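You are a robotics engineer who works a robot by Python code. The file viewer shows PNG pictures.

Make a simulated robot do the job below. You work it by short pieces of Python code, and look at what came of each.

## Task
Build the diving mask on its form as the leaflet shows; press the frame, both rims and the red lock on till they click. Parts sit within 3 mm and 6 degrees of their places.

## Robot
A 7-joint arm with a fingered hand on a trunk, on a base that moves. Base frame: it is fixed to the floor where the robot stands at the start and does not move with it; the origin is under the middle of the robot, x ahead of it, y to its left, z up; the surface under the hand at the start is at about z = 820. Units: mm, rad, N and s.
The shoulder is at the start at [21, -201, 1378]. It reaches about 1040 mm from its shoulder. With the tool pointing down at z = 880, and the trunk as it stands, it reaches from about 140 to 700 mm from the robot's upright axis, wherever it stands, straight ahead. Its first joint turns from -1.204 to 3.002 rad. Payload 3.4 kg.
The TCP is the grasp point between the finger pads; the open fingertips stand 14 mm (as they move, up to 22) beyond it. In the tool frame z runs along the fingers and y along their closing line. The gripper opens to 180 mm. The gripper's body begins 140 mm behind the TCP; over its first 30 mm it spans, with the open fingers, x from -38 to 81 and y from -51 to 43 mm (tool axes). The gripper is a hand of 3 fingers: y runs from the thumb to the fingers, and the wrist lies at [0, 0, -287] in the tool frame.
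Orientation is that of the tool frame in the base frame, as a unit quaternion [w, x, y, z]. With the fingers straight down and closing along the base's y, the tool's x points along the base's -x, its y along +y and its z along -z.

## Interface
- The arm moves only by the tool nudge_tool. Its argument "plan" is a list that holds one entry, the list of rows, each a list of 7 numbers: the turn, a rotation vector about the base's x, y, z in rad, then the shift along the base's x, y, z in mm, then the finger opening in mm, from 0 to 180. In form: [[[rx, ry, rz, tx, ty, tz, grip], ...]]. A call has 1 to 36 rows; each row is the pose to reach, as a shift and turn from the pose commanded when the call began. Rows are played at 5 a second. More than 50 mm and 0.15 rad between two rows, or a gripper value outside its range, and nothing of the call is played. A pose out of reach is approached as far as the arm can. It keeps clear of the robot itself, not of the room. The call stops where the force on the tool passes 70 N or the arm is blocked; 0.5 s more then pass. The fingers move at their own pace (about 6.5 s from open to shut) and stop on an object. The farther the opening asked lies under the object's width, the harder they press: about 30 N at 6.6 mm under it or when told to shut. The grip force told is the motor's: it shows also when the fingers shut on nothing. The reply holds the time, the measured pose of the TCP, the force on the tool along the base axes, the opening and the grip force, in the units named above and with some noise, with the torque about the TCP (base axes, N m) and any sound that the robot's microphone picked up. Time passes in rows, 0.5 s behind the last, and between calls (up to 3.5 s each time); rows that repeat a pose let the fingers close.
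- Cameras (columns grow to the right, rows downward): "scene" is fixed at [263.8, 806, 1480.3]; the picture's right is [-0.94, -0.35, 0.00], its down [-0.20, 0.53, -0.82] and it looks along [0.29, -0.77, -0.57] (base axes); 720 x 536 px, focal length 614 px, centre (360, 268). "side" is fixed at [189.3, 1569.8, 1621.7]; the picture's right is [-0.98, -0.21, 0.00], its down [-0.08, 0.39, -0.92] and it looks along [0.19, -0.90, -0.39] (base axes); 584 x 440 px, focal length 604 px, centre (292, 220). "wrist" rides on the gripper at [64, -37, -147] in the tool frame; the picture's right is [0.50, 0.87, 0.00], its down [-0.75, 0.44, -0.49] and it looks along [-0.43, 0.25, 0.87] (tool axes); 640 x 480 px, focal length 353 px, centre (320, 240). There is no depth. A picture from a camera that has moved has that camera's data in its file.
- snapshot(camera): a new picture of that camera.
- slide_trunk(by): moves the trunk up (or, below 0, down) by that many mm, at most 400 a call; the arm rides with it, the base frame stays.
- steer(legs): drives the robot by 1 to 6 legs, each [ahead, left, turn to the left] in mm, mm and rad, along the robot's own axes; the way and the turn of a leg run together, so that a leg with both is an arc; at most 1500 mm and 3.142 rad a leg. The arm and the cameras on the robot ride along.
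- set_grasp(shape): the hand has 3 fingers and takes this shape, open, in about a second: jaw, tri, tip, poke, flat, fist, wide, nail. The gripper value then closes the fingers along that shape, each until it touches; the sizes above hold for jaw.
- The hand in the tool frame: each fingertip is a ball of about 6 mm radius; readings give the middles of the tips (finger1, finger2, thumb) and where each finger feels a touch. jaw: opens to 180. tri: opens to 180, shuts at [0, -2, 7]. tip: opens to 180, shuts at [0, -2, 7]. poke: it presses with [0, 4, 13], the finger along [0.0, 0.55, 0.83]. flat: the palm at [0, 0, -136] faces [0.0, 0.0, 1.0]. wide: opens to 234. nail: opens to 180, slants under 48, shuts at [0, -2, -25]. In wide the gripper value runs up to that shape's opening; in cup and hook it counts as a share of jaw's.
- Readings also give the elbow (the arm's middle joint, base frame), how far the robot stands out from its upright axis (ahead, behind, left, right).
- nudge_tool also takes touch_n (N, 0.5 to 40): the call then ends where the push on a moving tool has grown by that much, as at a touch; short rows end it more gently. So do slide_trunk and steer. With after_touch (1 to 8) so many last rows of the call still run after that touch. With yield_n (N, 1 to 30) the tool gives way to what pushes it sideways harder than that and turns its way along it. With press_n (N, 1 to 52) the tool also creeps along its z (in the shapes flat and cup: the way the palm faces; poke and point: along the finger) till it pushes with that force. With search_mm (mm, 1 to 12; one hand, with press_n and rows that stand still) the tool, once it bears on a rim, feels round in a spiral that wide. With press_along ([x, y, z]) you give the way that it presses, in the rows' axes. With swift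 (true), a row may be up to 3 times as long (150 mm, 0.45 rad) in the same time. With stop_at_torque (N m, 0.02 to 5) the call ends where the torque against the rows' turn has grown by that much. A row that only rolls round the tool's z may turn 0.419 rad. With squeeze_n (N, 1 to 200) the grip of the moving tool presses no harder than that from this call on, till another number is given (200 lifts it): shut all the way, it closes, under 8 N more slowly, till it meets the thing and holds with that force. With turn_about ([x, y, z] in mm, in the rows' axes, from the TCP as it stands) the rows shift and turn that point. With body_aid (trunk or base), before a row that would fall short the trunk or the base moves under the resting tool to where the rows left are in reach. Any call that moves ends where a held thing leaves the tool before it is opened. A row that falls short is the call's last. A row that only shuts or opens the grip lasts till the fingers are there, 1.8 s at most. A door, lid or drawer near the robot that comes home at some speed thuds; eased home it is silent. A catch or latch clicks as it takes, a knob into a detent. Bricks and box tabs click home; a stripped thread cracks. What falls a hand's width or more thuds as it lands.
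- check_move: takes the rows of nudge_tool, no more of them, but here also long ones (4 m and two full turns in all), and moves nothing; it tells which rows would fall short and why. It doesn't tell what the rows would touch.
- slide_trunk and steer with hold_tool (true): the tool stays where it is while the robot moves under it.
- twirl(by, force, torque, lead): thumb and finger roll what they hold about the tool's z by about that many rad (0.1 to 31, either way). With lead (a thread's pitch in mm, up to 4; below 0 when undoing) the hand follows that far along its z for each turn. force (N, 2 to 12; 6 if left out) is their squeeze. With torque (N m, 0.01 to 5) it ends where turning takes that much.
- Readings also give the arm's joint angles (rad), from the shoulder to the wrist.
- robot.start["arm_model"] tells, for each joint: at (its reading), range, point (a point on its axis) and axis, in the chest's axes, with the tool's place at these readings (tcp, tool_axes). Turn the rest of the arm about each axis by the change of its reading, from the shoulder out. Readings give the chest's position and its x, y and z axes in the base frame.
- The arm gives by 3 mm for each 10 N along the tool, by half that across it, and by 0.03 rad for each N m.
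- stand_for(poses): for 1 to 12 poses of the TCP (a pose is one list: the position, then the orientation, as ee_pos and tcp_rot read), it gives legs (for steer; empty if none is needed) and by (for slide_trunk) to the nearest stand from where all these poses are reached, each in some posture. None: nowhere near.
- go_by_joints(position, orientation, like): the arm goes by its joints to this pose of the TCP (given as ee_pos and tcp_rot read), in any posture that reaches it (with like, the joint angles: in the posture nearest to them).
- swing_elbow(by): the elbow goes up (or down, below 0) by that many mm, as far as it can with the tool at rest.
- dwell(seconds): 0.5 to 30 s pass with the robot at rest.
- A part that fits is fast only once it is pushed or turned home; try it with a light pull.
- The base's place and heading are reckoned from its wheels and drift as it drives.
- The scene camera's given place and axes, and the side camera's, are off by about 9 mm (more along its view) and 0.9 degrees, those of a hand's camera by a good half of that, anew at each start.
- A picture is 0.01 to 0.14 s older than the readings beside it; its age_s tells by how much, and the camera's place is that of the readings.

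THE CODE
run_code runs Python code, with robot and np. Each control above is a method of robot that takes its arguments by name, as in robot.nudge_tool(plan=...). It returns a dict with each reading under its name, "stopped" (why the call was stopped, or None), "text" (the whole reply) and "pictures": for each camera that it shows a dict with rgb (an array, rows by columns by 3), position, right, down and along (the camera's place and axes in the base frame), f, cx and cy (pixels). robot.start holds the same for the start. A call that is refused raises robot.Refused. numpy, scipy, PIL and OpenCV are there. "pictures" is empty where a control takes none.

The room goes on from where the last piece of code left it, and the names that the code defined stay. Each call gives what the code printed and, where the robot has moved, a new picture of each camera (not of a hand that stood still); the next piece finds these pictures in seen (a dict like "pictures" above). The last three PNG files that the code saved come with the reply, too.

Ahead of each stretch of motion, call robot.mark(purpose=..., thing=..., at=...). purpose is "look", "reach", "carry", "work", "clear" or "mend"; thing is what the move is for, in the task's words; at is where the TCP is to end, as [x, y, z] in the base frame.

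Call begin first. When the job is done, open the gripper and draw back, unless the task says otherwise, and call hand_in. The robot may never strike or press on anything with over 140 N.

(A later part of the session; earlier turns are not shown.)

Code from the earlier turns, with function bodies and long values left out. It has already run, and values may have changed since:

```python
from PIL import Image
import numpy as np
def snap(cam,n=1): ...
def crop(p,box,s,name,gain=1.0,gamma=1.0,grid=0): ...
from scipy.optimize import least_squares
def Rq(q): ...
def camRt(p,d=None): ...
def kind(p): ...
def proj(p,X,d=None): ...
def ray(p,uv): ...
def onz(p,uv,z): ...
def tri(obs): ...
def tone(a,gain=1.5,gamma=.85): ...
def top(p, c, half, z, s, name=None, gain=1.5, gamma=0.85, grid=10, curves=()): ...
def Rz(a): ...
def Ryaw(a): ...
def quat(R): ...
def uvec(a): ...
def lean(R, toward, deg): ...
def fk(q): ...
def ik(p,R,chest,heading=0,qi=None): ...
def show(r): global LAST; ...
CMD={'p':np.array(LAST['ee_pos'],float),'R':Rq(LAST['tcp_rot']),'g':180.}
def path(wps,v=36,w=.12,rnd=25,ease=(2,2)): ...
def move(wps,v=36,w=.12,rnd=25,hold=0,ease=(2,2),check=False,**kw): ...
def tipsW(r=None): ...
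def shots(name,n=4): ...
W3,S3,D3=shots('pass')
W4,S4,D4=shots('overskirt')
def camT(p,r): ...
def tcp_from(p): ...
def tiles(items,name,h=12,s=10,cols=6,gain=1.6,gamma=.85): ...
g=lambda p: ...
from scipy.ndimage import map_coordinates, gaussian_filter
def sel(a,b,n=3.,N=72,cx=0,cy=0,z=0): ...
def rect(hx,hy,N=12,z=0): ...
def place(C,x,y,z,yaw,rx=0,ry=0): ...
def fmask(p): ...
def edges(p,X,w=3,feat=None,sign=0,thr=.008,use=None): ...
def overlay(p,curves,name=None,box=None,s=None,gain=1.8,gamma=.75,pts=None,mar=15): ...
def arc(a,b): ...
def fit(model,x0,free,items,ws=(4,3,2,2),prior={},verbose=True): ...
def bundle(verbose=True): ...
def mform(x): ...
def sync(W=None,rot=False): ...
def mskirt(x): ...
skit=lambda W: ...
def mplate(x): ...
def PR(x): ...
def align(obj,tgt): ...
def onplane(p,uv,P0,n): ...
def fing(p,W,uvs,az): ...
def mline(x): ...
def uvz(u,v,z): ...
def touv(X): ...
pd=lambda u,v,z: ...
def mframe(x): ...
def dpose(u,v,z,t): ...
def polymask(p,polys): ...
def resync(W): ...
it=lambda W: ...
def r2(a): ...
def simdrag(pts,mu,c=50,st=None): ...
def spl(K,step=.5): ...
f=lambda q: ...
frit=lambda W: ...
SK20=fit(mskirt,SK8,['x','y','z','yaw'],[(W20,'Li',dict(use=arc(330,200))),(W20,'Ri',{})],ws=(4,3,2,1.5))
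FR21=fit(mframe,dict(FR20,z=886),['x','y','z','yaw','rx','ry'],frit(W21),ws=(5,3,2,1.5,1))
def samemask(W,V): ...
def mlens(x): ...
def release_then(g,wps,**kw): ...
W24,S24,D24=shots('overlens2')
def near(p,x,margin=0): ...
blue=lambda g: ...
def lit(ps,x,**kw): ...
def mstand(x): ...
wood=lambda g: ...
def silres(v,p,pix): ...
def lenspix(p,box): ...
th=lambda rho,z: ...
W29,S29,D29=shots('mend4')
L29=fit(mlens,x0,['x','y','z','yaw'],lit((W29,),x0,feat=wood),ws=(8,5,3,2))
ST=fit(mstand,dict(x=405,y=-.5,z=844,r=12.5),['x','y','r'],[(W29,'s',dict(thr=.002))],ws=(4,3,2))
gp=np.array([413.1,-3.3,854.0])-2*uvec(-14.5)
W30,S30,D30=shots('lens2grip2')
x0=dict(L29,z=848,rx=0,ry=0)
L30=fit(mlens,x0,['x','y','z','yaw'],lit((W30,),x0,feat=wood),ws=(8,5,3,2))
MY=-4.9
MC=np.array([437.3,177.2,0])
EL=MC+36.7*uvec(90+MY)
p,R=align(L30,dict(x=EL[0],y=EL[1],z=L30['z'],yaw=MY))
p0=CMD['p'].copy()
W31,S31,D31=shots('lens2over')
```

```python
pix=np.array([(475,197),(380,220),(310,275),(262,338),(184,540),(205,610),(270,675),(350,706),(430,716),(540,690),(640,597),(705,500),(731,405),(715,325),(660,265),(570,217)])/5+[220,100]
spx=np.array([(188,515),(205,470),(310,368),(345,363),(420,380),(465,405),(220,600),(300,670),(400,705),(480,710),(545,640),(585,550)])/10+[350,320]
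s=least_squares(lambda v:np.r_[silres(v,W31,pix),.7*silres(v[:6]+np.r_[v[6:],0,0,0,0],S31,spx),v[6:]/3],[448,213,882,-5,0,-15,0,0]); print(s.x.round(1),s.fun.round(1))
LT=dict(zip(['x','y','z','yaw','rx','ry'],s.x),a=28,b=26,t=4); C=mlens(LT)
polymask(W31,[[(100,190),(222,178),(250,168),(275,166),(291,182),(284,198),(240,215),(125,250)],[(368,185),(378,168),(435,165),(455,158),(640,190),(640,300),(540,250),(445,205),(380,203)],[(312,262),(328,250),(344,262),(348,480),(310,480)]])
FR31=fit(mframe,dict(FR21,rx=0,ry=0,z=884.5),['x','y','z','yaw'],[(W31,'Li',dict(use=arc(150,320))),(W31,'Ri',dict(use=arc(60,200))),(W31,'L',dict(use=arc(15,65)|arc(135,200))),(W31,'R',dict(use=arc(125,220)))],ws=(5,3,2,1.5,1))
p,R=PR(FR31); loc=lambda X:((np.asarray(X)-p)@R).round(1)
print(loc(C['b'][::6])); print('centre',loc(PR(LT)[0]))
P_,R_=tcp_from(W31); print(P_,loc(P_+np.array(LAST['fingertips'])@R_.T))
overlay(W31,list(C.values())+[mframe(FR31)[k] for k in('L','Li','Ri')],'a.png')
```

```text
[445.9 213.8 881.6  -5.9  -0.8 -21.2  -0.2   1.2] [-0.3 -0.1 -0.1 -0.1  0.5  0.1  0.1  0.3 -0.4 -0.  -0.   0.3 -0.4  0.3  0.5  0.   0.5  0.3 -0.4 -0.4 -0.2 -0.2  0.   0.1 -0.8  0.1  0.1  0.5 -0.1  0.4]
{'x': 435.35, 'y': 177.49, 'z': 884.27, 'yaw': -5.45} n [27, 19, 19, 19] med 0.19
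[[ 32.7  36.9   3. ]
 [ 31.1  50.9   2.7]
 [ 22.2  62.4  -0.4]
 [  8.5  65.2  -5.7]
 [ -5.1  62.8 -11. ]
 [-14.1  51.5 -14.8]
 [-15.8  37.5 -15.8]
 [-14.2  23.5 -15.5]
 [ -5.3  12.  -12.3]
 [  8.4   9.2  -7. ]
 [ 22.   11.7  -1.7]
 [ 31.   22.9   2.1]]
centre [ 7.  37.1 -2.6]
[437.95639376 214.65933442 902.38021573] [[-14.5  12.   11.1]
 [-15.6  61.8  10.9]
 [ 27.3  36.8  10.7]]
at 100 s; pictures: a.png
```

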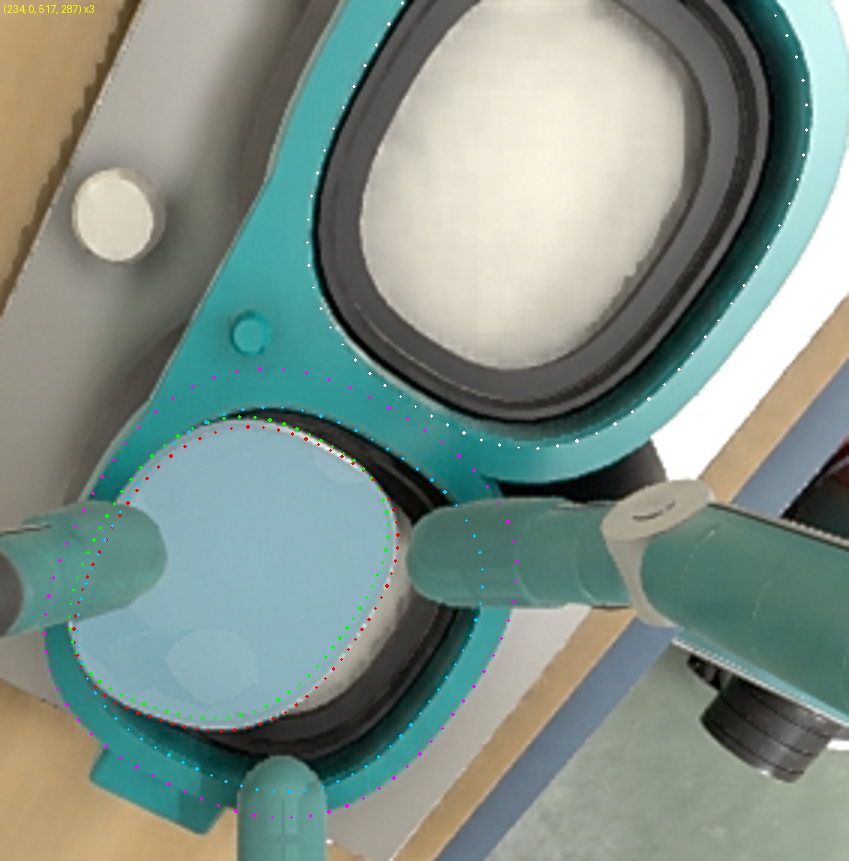

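```python
pF,RF=PR(FR31); FL=lambda x,y,z:pF+RF@np.array([x,y,z],float)
CMD['R']=Rq(LAST['tcp_rot']); CMD['p']=tcp_from(W31)[0]
robot.mark(purpose='mend',thing='first lens: slide it into its pocket',at=FL(-4,36.7,6).tolist())
r=move([(FL(1,36.7,21),None,34),(FL(3.5,36.7,18.5),Ryaw(85),22)],v=1.6,rnd=1,ease=(0,0))
r=move([(FL(3.5,36.7,10),None,22)],v=1.5,touch_n=1.5,ease=(0,0))
W32,S32,D32=shots('lenstouch'); print(loc(tcp_from(W32)[0]))
crop(W32,(220,100,450,320),5,'a.png',2,.8); crop(S32,(350,320,460,420),10,'b.png',1.8,.8)
```

```text
clock: 101.7
ee_pos: [442.9, 212.9, 902.7]
tcp_rot: [0.003, -0.675, 0.738, 0.001]
wrist_force: [0.5, -0.2, -0.1]
wrist_torque: [0.01, 0.0, 0.04]
finger_gap: 23.9
gripper_force: 0.2
shape: jaw
fingertips: [[14.6, 8.6, 6.7], [-14.1, 8.8, 6.7], [0.5, -17.6, 6.8]]
joint angles: [1.281, 0.414, -1.353, 1.785, -1.843, 1.709, 1.408]
joints allow a turn about the tool's z of: [1.745, -4.363]
robot x, y, heading: [8.5, 186.1, 0.006]
err [ 0.6 -0.8 -0.1] [ 0.32 -0.18 -0.11]
clock: 103.2
ee_pos: [443.3, 213.1, 898.5]
tcp_rot: [0.003, -0.675, 0.738, 0.002]
wrist_force: [-0.3, -0.2, 0.9]
wrist_torque: [0.02, -0.01, 0.0]
finger_gap: 21.9
gripper_force: 0.1
shape: jaw
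fingertips: [[14.6, 8.6, 6.7], [-15.5, 8.4, 7.0], [0.5, -17.6, 6.8]]
touch: [-, -, [-4.6, -18.2, 14.8]]
joint angles: [1.278, 0.415, -1.354, 1.785, -1.848, 1.705, 1.407]
joints allow a turn about the tool's z of: [1.745, -4.363]
robot x, y, heading: [8.5, 186.1, 0.006]
stopped in row 5: the force on the tool changed by as much as was asked; the commanded pose now lies on the row's line, as far along as the tool got
STOPPED: stopped in row 5: the force on the tool changed by as much as was asked; the commanded pose now lies on the row's line, as far along as the tool got
err [ 1.  -0.6  4.2] [ 0.4  -0.1  -0.11]
[ 5.  36.1 13.9]
at 103 s; pictures: scene, wrist, side, a.png, b.png
```

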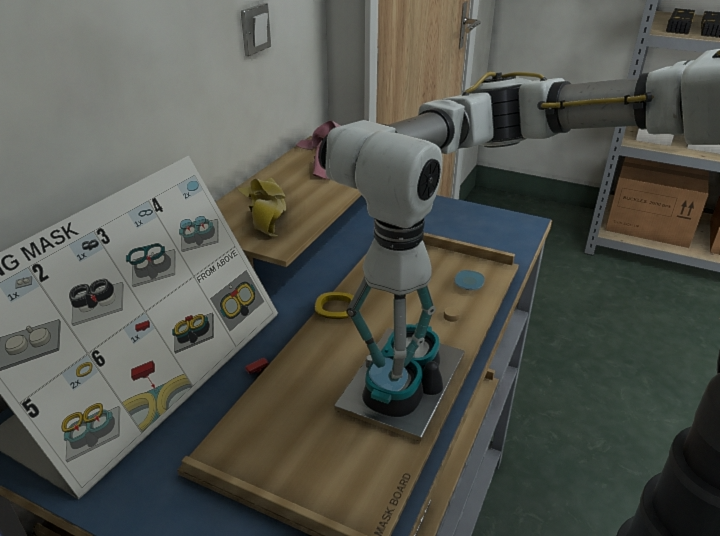

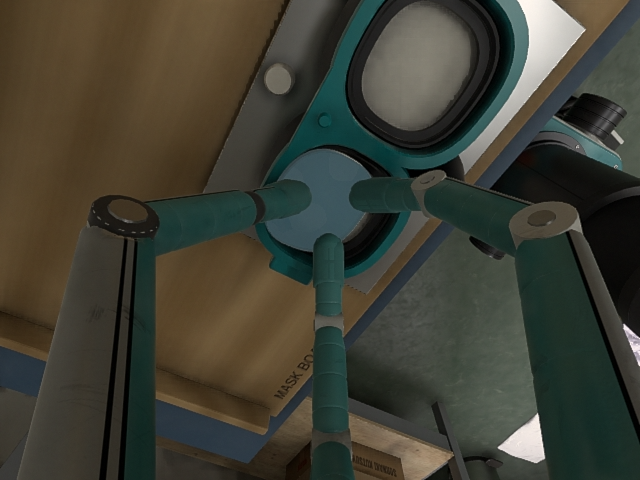

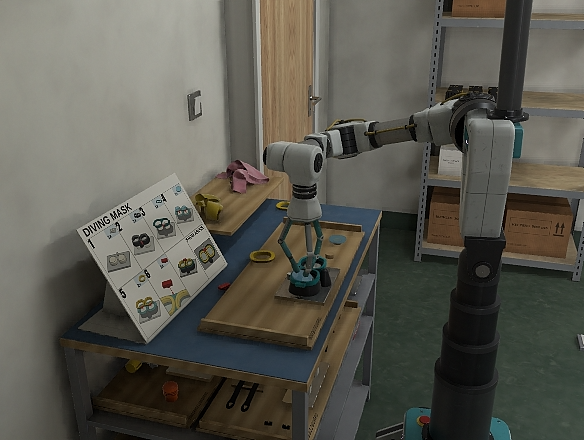

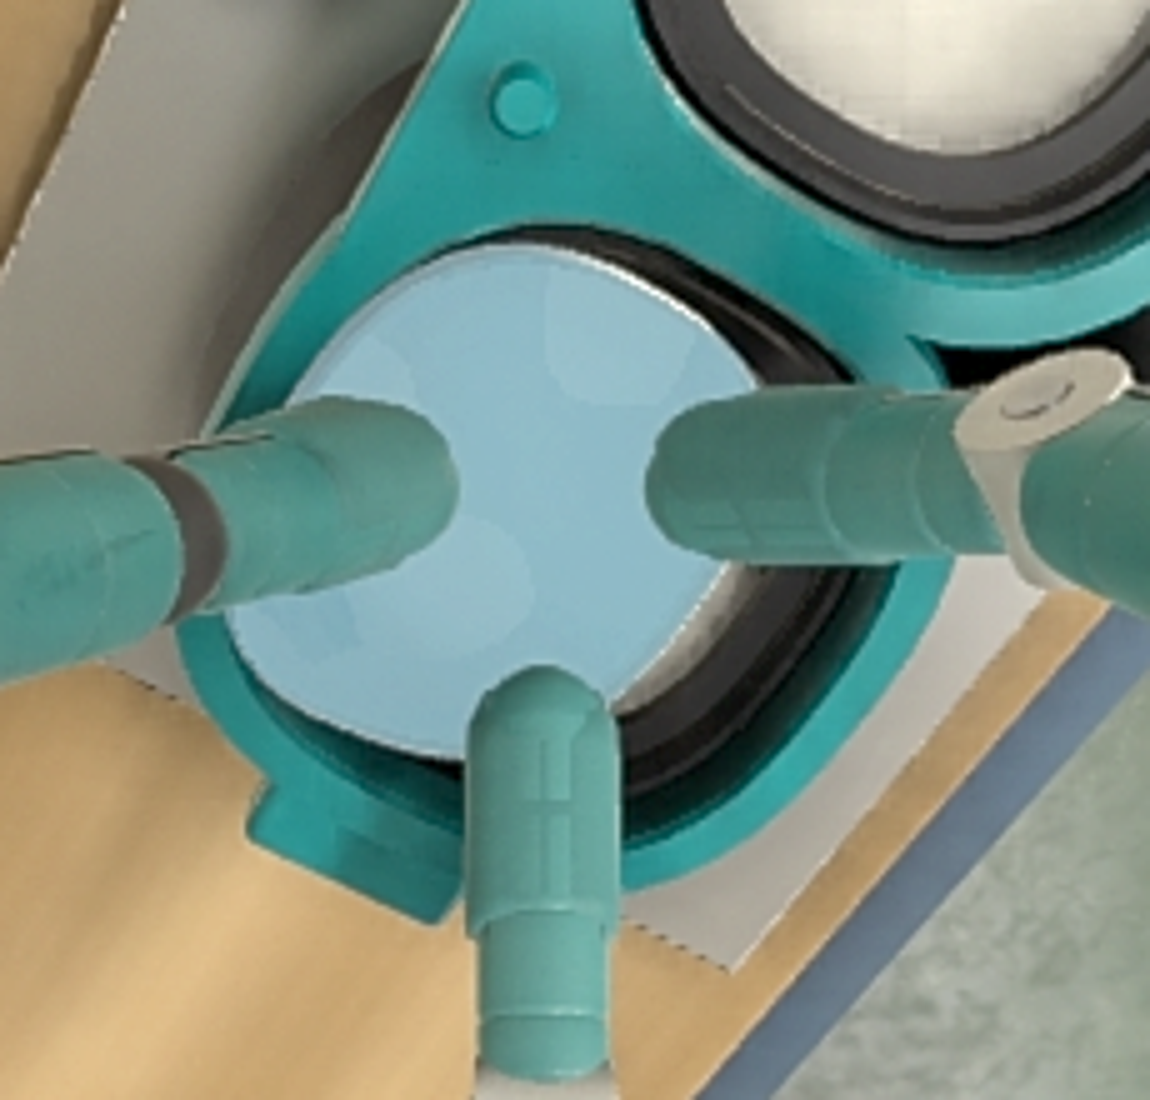

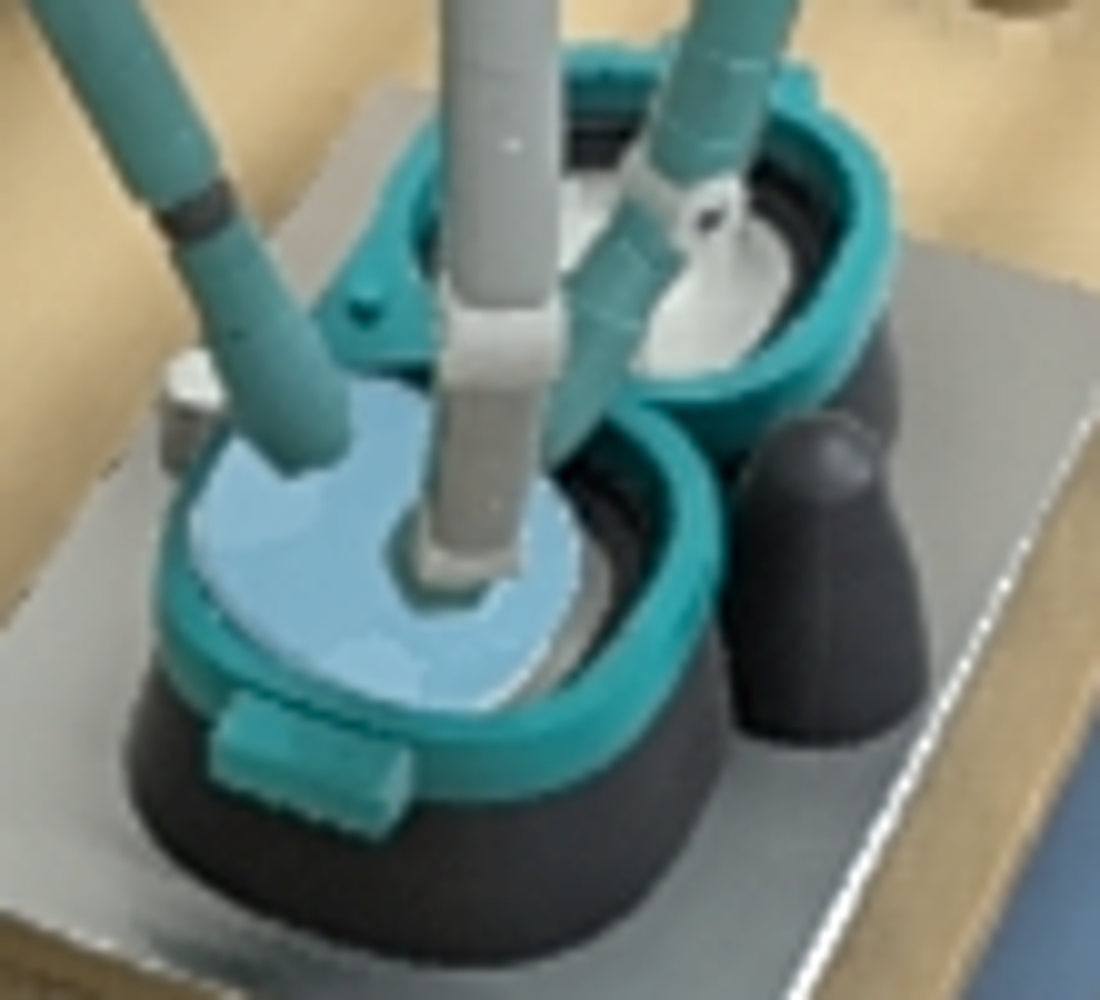

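```python
CMD['R']=Ryaw(85); resync(W32)
r=move([(CMD['p']-8.5*uvec(-5),None,22)],v=.7,ease=(0,0),press_n=2)
W33,S33,D33=shots('lensdrag'); print(loc(tcp_from(W33)[0]))
crop(W33,(200,80,430,300),5,'a.png',2,.8); crop(S33,(350,320,460,420),10,'b.png',1.8,.8)
top(W33,EL[:2],45,876,11,'c.png',2.5,.75,grid=5)
```

```text
clock: 106.2
ee_pos: [436.1, 213.5, 896.4]
tcp_rot: [0.004, -0.675, 0.738, 0.001]
wrist_force: [-0.4, -0.9, 3.5]
wrist_torque: [-0.01, -0.06, 0.03]
finger_gap: 22.0
gripper_force: 0.0
shape: jaw
fingertips: [[14.6, 8.6, 6.7], [-15.5, 8.4, 7.0], [0.5, -17.6, 6.8]]
touch: [-, -, [-4.3, -18.7, 13.5]]
joint angles: [1.269, 0.414, -1.36, 1.808, -1.855, 1.703, 1.429]
joints allow a turn about the tool's z of: [1.745, -4.363]
robot x, y, heading: [8.6, 186.1, 0.006]
STOPPED: None
err [ 1.1 -0.3 -2. ] [ 0.39 -0.26 -0.11]
[-4.1 35.7 12.3]
at 106 s; pictures: scene, wrist, side, a.png, b.png, c.png
```

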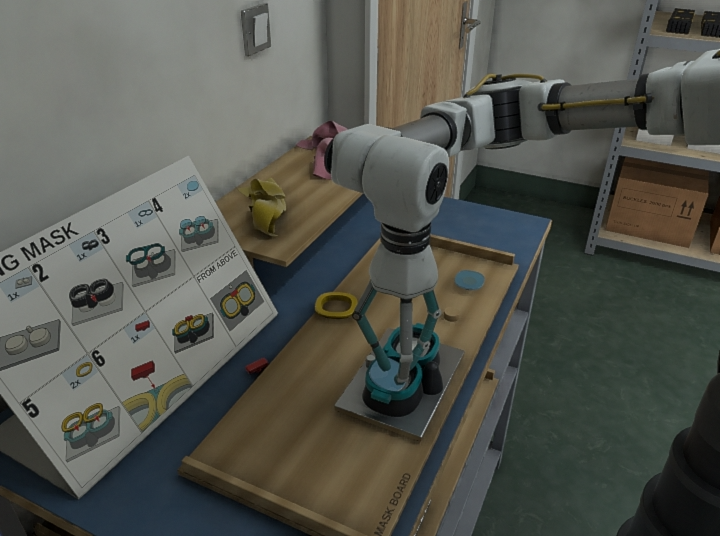

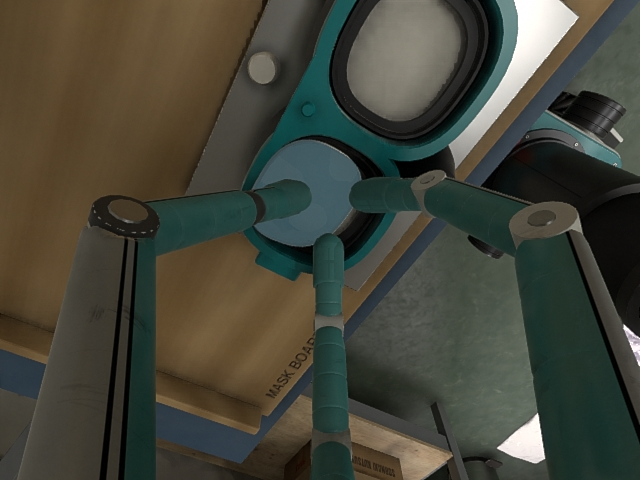

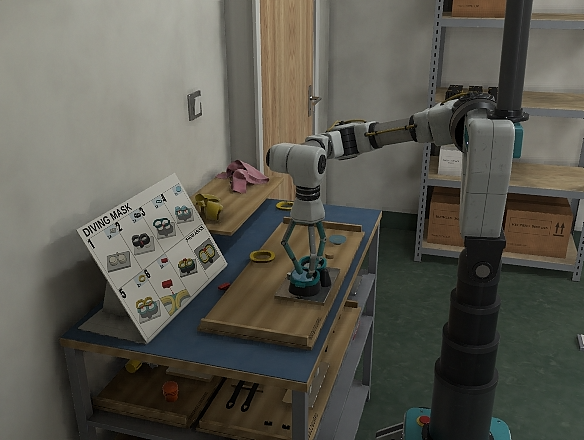

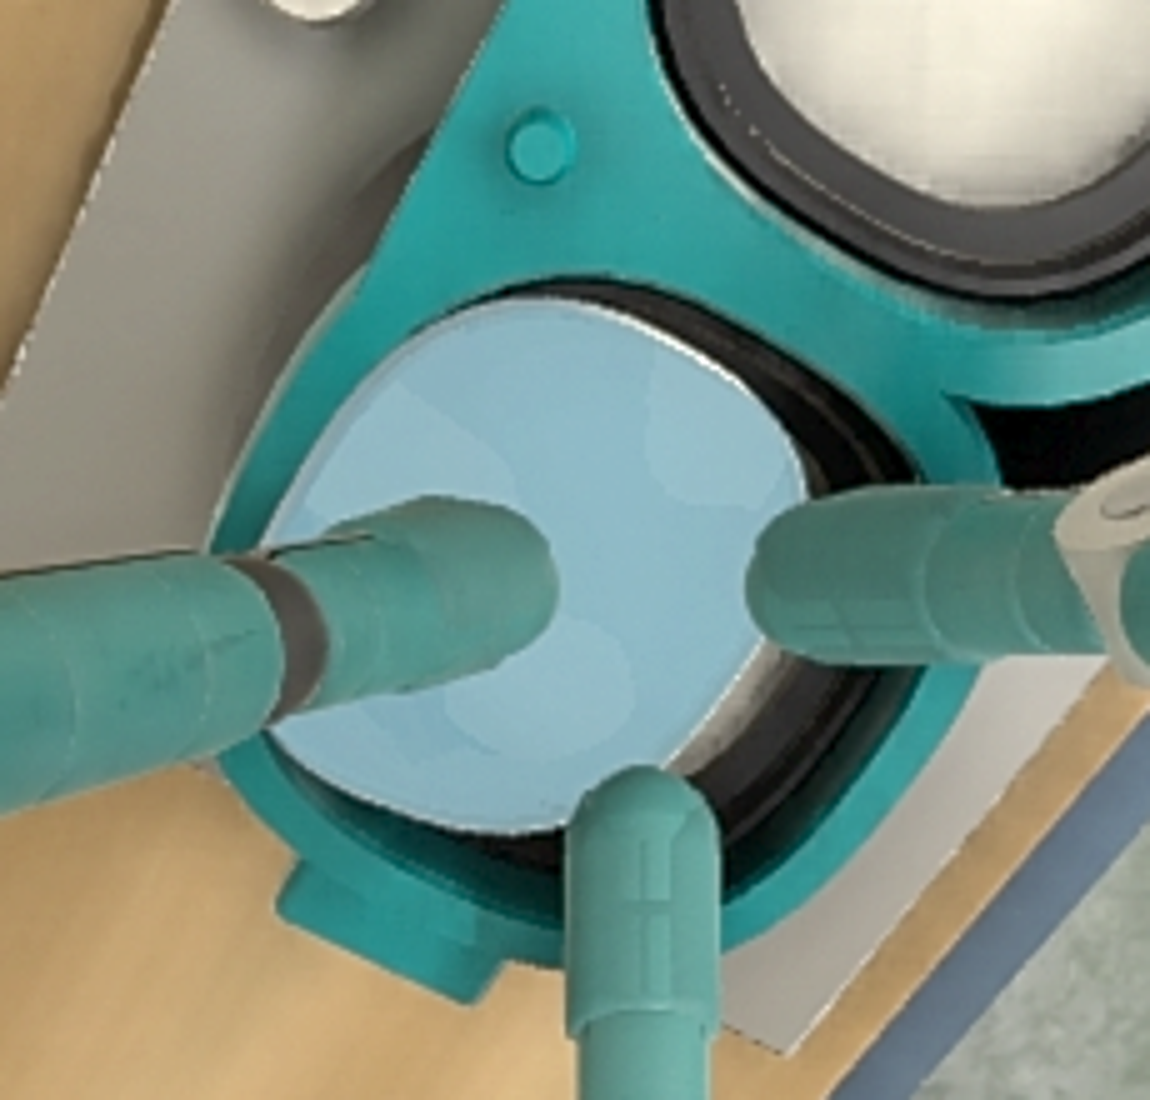

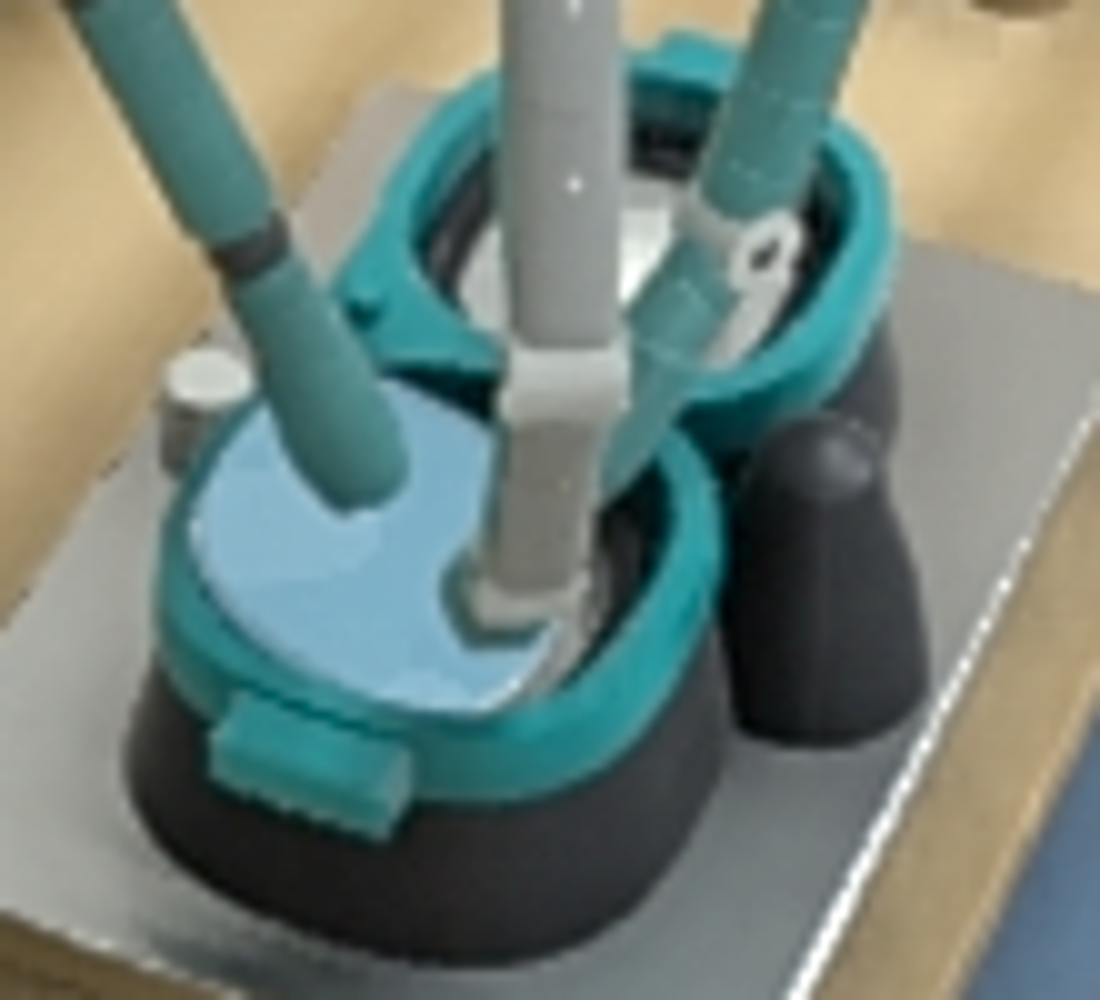

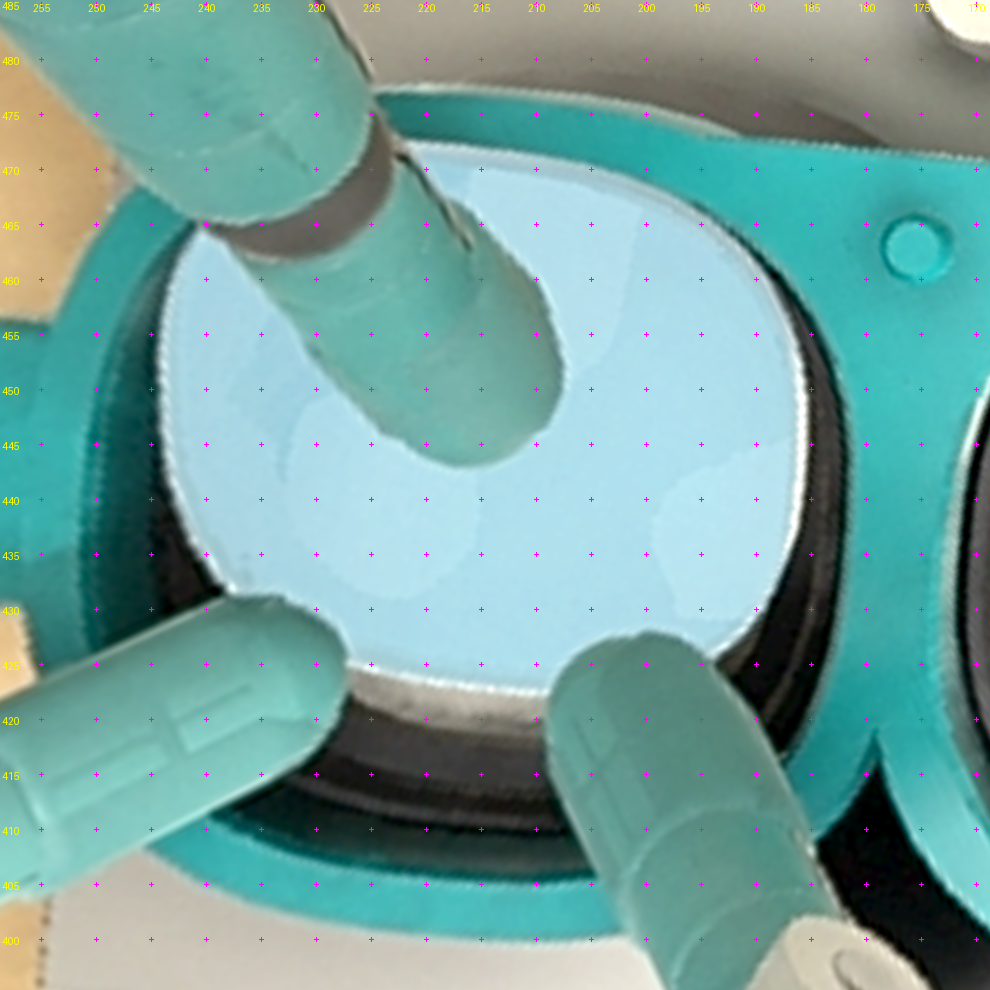

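```python
CMD['R']=Ryaw(85); resync(W33)
def FZ(x,y,z): q=FL(x,y,0); q[2]=z; return q
r=move([(FZ(0,36.7,903),None,22),(FZ(10,36.7,906),None,22),(FZ(22,36.7,905),None,22),(FZ(22,36.7,899),None,22)],v=4,rnd=3,ease=(0,1))
r=move([(FZ(9.5,36.7,898.7),None,22)],v=1.6,ease=(0,0),touch_n=5)
W34,S34,D34=shots('lenspush'); print(loc(tcp_from(W34)[0]))
crop(S34,(350,320,460,420),10,'b.png',1.8,.8)
top(W34,EL[:2],45,876,11,'c.png',2.5,.75,grid=5)
```

```text
clock: 108.6
ee_pos: [461.0, 211.9, 898.8]
tcp_rot: [0.003, -0.675, 0.738, 0.002]
wrist_force: [-0.6, 0.3, 0.1]
wrist_torque: [0.03, -0.04, -0.02]
finger_gap: 22.0
gripper_force: 0.0
shape: jaw
fingertips: [[14.6, 8.6, 6.7], [-15.5, 8.4, 7.0], [0.5, -17.6, 6.8]]
joint angles: [1.283, 0.408, -1.353, 1.731, -1.85, 1.696, 1.361]
joints allow a turn about the tool's z of: [1.745, -4.363]
robot x, y, heading: [8.6, 186.1, 0.006]
err [ 0.3 -0.  -0.2] [ 0.4  -0.1  -0.11]
clock: 111.1
ee_pos: [450.4, 212.2, 898.1]
tcp_rot: [0.005, -0.675, 0.738, 0.001]
wrist_force: [4.1, -0.2, 2.9]
wrist_torque: [-0.01, -0.06, 0.04]
finger_gap: 22.8
gripper_force: 0.0
shape: jaw
fingertips: [[14.6, 8.6, 6.7], [-15.5, 8.4, 7.0], [0.5, -17.6, 6.8]]
touch: [-, -, [-0.3, -18.0, 13.1]]
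joint angles: [1.278, 0.41, -1.354, 1.765, -1.854, 1.702, 1.393]
joints allow a turn about the tool's z of: [1.745, -4.363]
robot x, y, heading: [8.6, 186.1, 0.006]
stopped in row 8: the force on the tool changed by as much as was asked; the commanded pose now lies on the row's line, as far along as the tool got
STOPPED: stopped in row 8: the force on the tool changed by as much as was asked; the commanded pose now lies on the row's line, as far along as the tool got
err [ 2.1 -0.9 -0.6] [ 0.47 -0.34 -0.11]
[11.9 36.9 12.9]
at 111 s; pictures: scene, wrist, side, b.png, c.png
```

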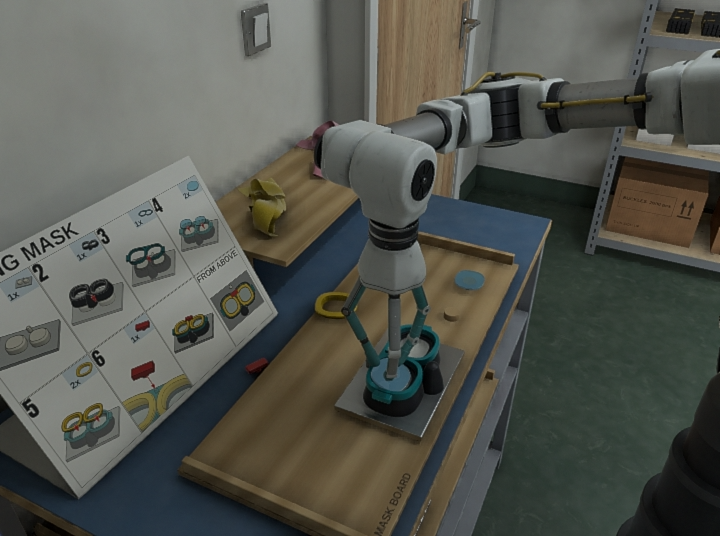

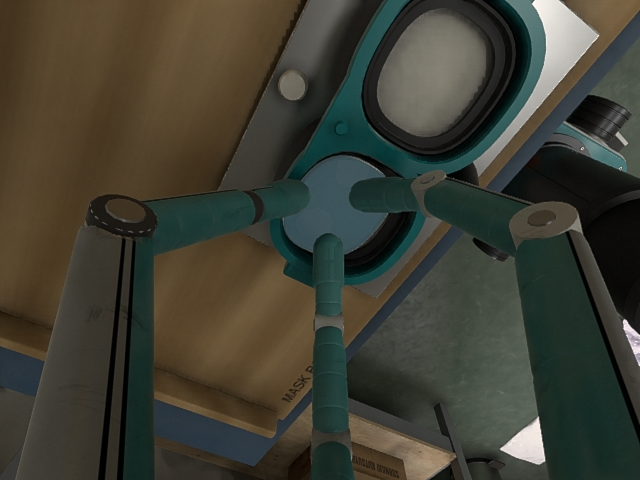

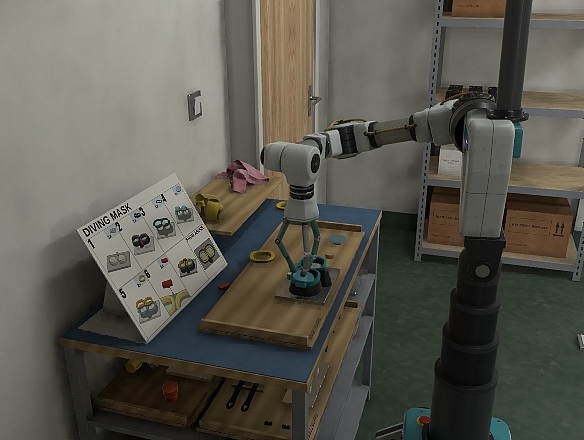

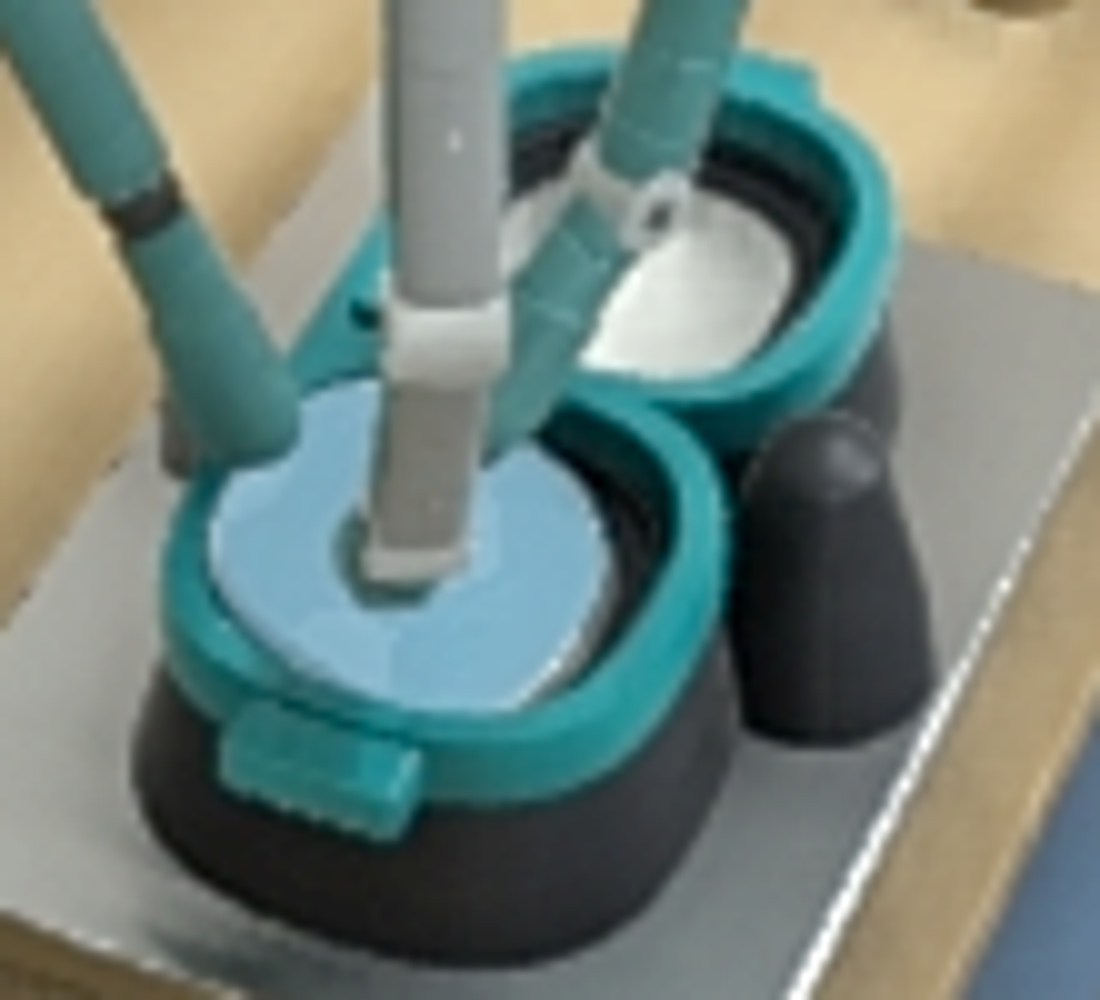

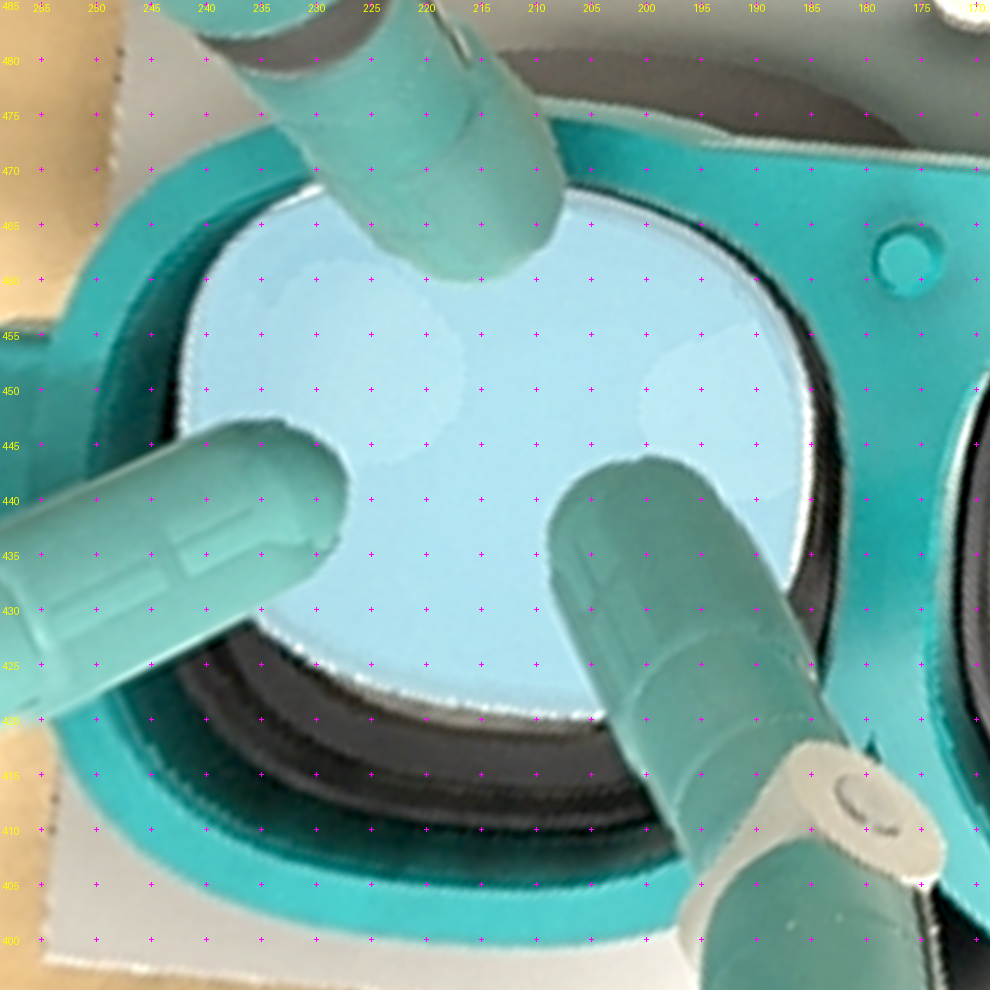

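```python
def lensfit(W,S,v0,box,sbox,show_=True):
    out=[]
    for p,bx in((W,box),(S,sbox)):
        a=gaussian_filter(p['rgb'].astype(float),(.5,.5,0))
        m=((a[...,2]>a[...,1]*1.0)&(a[...,0]>a[...,1]*.55)&(a[...,2]>70))|(a.min(-1)>170)
        M=np.zeros(m.shape,np.uint8); M[bx[1]:bx[3],bx[0]:bx[2]]=m[bx[1]:bx[3],bx[0]:bx[2]]
        out.append(M)
    return out
polymask(W34,[[(130,200),(245,190),(272,182),(295,178),(312,192),(306,210),(262,224),(150,258)],[(349,195),(358,180),(412,176),(432,169),(640,210),(640,300),(515,255),(422,215),(360,213)],[(312,245),(328,232),(344,245),(348,480),(310,480)]])
FR34=fit(mframe,FR31,['x','y','z','yaw'],[(W34,'Li',dict(use=arc(40,320))),(W34,'Ri',dict(use=arc(60,200))),(W34,'L',dict(use=arc(15,65)|arc(135,200))),(W34,'R',dict(use=arc(125,220)))],ws=(4,3,2,1.5,1))
x0=dict(LT,x=443,y=213,z=880.5,ry=-20)
L34=fit(mlens,x0,['x','y','z','yaw','rx','ry'],[(W34,'t',dict(use=arc(80,270))),(W34,'b',dict(use=arc(280,70)))],ws=(6,4,3,2))
p,R=PR(FR34); C=mlens(L34); print(loc(C['b'][::6]),loc(PR(L34)[0]))
P_,R_=tcp_from(W34); print(loc(P_+np.array([[-.3,-18,13.1]])@R_.T))
sk=mskirt(dict(SK20,x=FR34['x'],y=FR34['y'],z=FR34['z']-12.5,yaw=FR34['yaw'],zi=0))
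overlay(W34,list(C.values())+[mframe(FR34)['Li'],sk['Li'],sk['Ri']],'a.png',box=(260,130,430,300))
crop(D34,(283,255,333,300),20,'b.png',1.8,.8)
top(W4,(590,349),45,860,11,'c.png',4,.7,grid=5)
```

```text
{'x': 436.37, 'y': 177.04, 'z': 883.51, 'yaw': -4.97} n [42, 24, 21, 17] med 0.2
{'x': 444.33, 'y': 211.87, 'z': 882.46, 'yaw': -5.1, 'rx': -3.45, 'ry': -18.57} n [19, 20] med 0.17
[[ 30.8  35.3   3.5]
 [ 29.3  49.3   2.6]
 [ 20.3  60.7  -0.9]
 [  6.4  63.2  -5.7]
 [ -7.5  60.6 -10.3]
 [-16.7  49.2 -13.1]
 [-18.4  35.2 -13.2]
 [-16.9  21.2 -12.2]
 [ -7.9   9.8  -8.8]
 [  6.    7.3  -4. ]
 [ 19.9   9.9   0.7]
 [ 29.1  21.3   3.4]] [ 4.9 35.4 -1. ]
[[29.2 37.5  0.7]]
at 111 s; pictures: a.png, b.png, c.png
```

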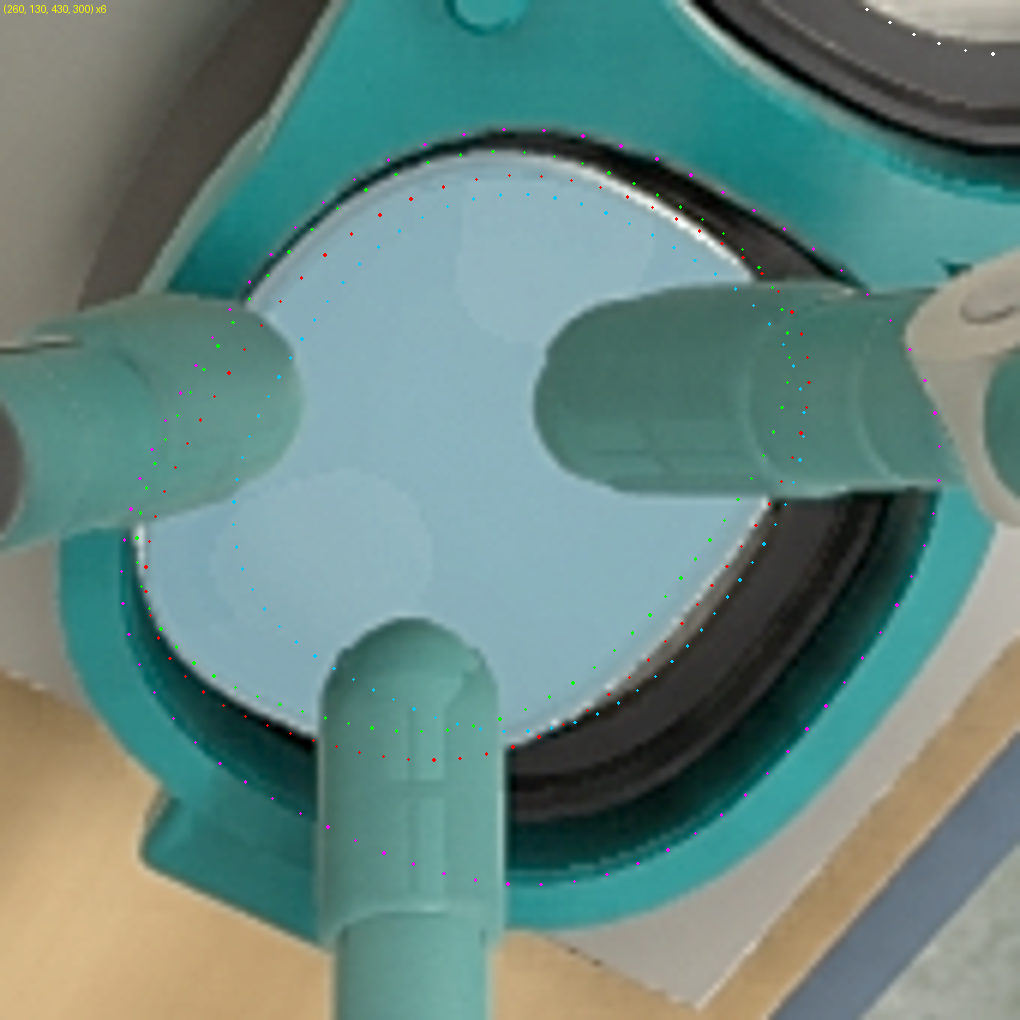

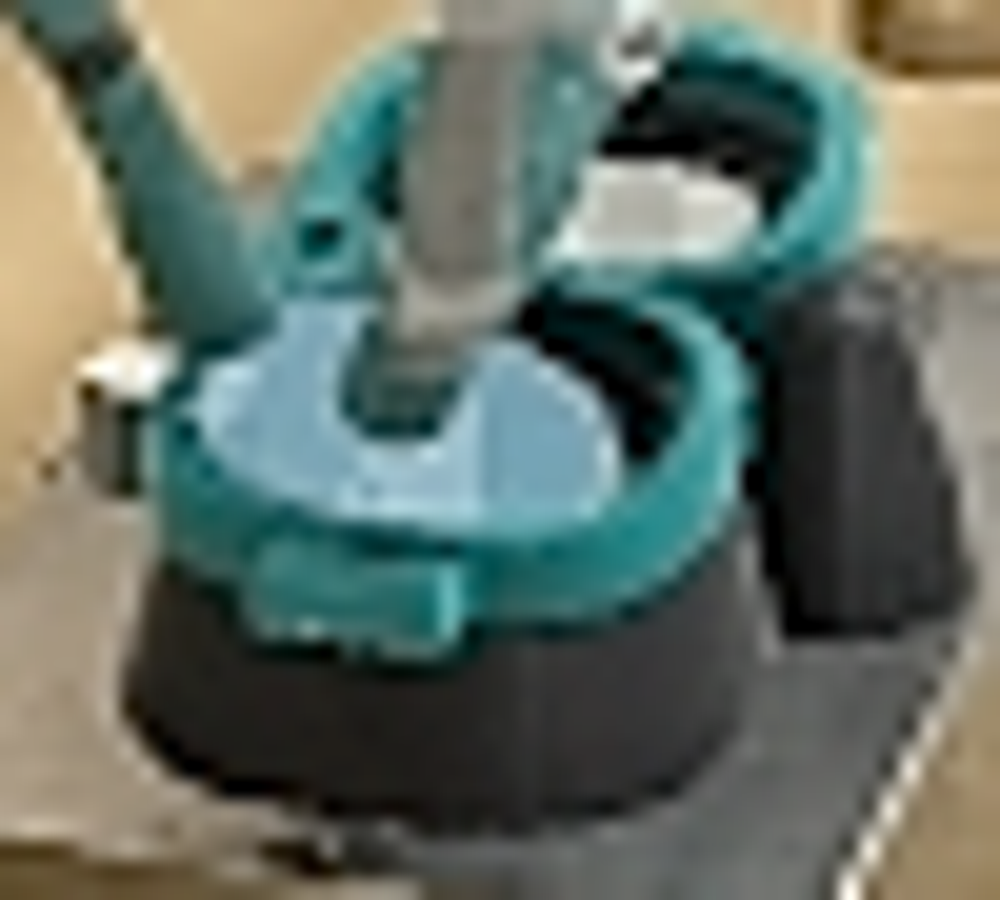

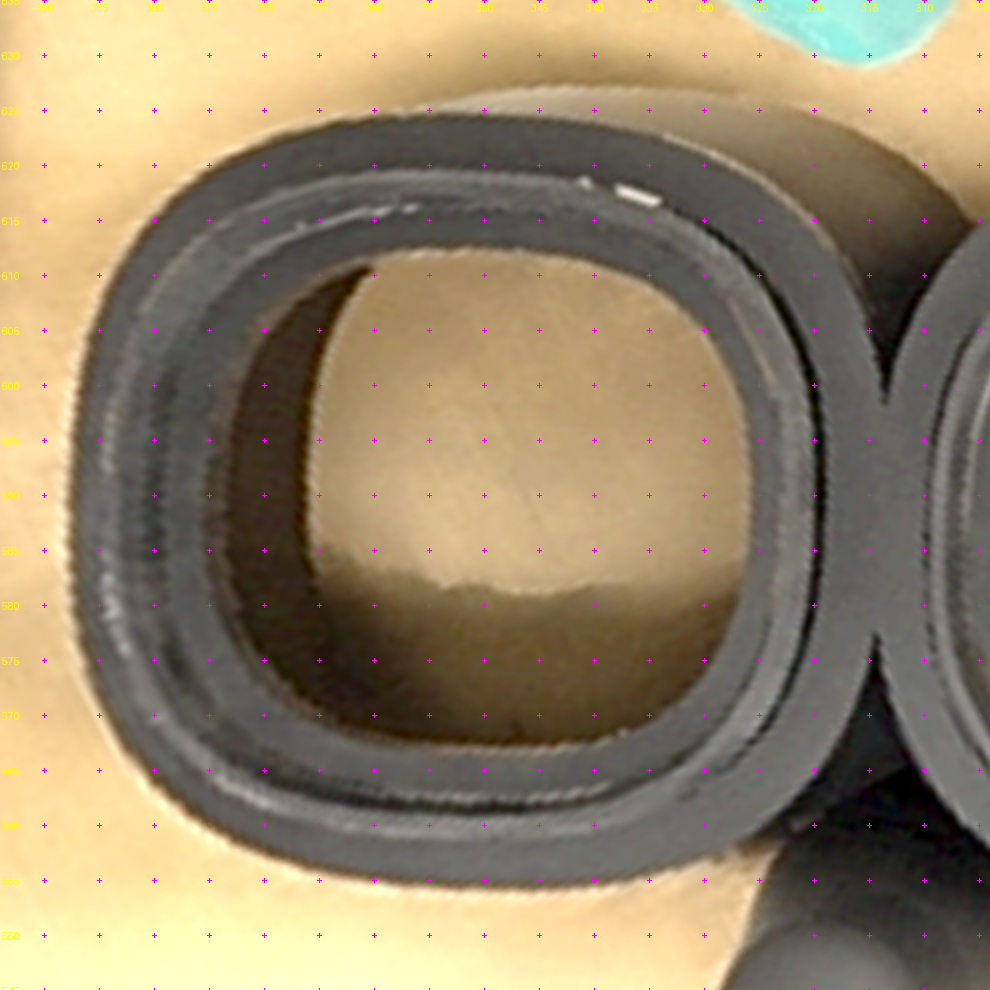

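```python
polymask(S34,[[(350,320),(365,330),(381,362),(375,368),(368,365)],[(386,320),(402,320),(402,352),(410,325),(425,325),(420,345),(400,368),(397,378),(388,382),(382,375)]])
sit=lambda S:[(S,'L',dict(use=arc(0,35)|arc(165,230))),(S,'Li',dict(use=arc(85,230))),(S,'Ri',dict(use=arc(100,280))),(S,'R',dict(use=arc(185,240)))]
FS34=fit(mframe,FR34,['x','y'],sit(S34),ws=(3,2,1.5))
dS=np.array([FS34['x']-FR34['x'],FS34['y']-FR34['y']]); print(dS)
pix=np.array([(490,151),(400,170),(320,222),(255,288),(133,540),(160,630),(230,700),(305,737),(520,748),(600,706),(690,615),(765,510),(745,270),(680,210),(590,164)])/6+[260,130]
spx=np.array([(207,535),(220,495),(305,400),(370,378),(560,462),(600,520),(612,570),(590,630),(520,700),(225,590),(275,650),(340,692)])/10+[350,320]
def silres(v,p,pix,a=28,b=26):
    from scipy.spatial import ConvexHull
    C=mlens(dict(x=v[0],y=v[1],z=v[2],yaw=v[3],rx=v[4],ry=v[5],a=a,b=b,t=4)); E=ConvexHull(proj(p,np.r_[C['t'],C['b']])).equations
    return (pix@E[:,:2].T+E[:,2]).max(1)
s=least_squares(lambda v:np.r_[silres(v,W34,pix)-v[6],silres(v[:6]+np.r_[dS,0,0,0,0],S34,spx)-v[7]],[443,213,879,-5,0,-17,0,0]); print(s.x.round(1),s.fun.round(1))
L34=dict(zip(['x','y','z','yaw','rx','ry'],s.x),a=28,b=26,t=4); C=mlens(L34); print(loc(C['b'][::3])-[0,36.7,0],loc(PR(L34)[0]))
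overlay(S34,[c+np.r_[dS,0] for c in C.values()]+[mframe(FS34)[k] for k in('L','Li')],'a.png')
# ledge height: same eye seen from two sides
a=top(W3,(586.4,277.2),42,859.5,7,None,4,.7,grid=5); b=top(W4,(586.4,277.2),42,859.5,7,None,4,.7,grid=5); Image.fromarray(np.hstack([a,b])).save('b.png')
crop(W24,(125,340,275,450),8,'c.png',3.5,.7)
```

```text
{'x': 435.18, 'y': 179.32} n [11, 27, 27, 12] med 0.14
[-1.18926008  2.27687628]
[444.  212.6 880.1 -10.4  -0.6 -16.   -0.2   0.1] [-0.7 -0.1  0.   0.4  0.6 -0.  -0.1 -0.1 -0.2  0.4  0.  -0.5 -0.1  0.5 -0.1  0.1  0.  -0.5 -0.2  0.3  0.1  0.7  0.8 -0.2 -0.5 -0.2 -0.4]
[[ 30.5  -3.   -0.2]
 [ 30.9   3.8   0. ]
 [ 30.1  11.1  -0.1]
 [ 27.3  18.   -0.8]
 [ 22.   23.3  -2.3]
 [ 15.2  26.2  -4.2]
 [  8.2  27.3  -6.2]
 [  1.1  27.6  -8.2]
 [ -6.1  26.2 -10.3]
 [-12.2  22.  -12.1]
 [-16.3  15.8 -13.4]
 [-18.4   8.8 -14. ]
 [-19.2   2.  -14.4]
 [-19.6  -4.9 -14.6]
 [-18.8 -12.1 -14.5]
 [-15.9 -19.1 -13.7]
 [-10.6 -24.4 -12.3]
 [ -3.9 -27.3 -10.4]
 [  3.2 -28.4  -8.4]
 [ 10.3 -28.7  -6.4]
 [ 17.4 -27.2  -4.3]
 [ 23.6 -23.1  -2.5]
 [ 27.6 -16.8  -1.2]
 [ 29.7  -9.9  -0.5]] [ 4.6 36.1 -3.4]
at 111 s; pictures: a.png, b.png, c.png
```

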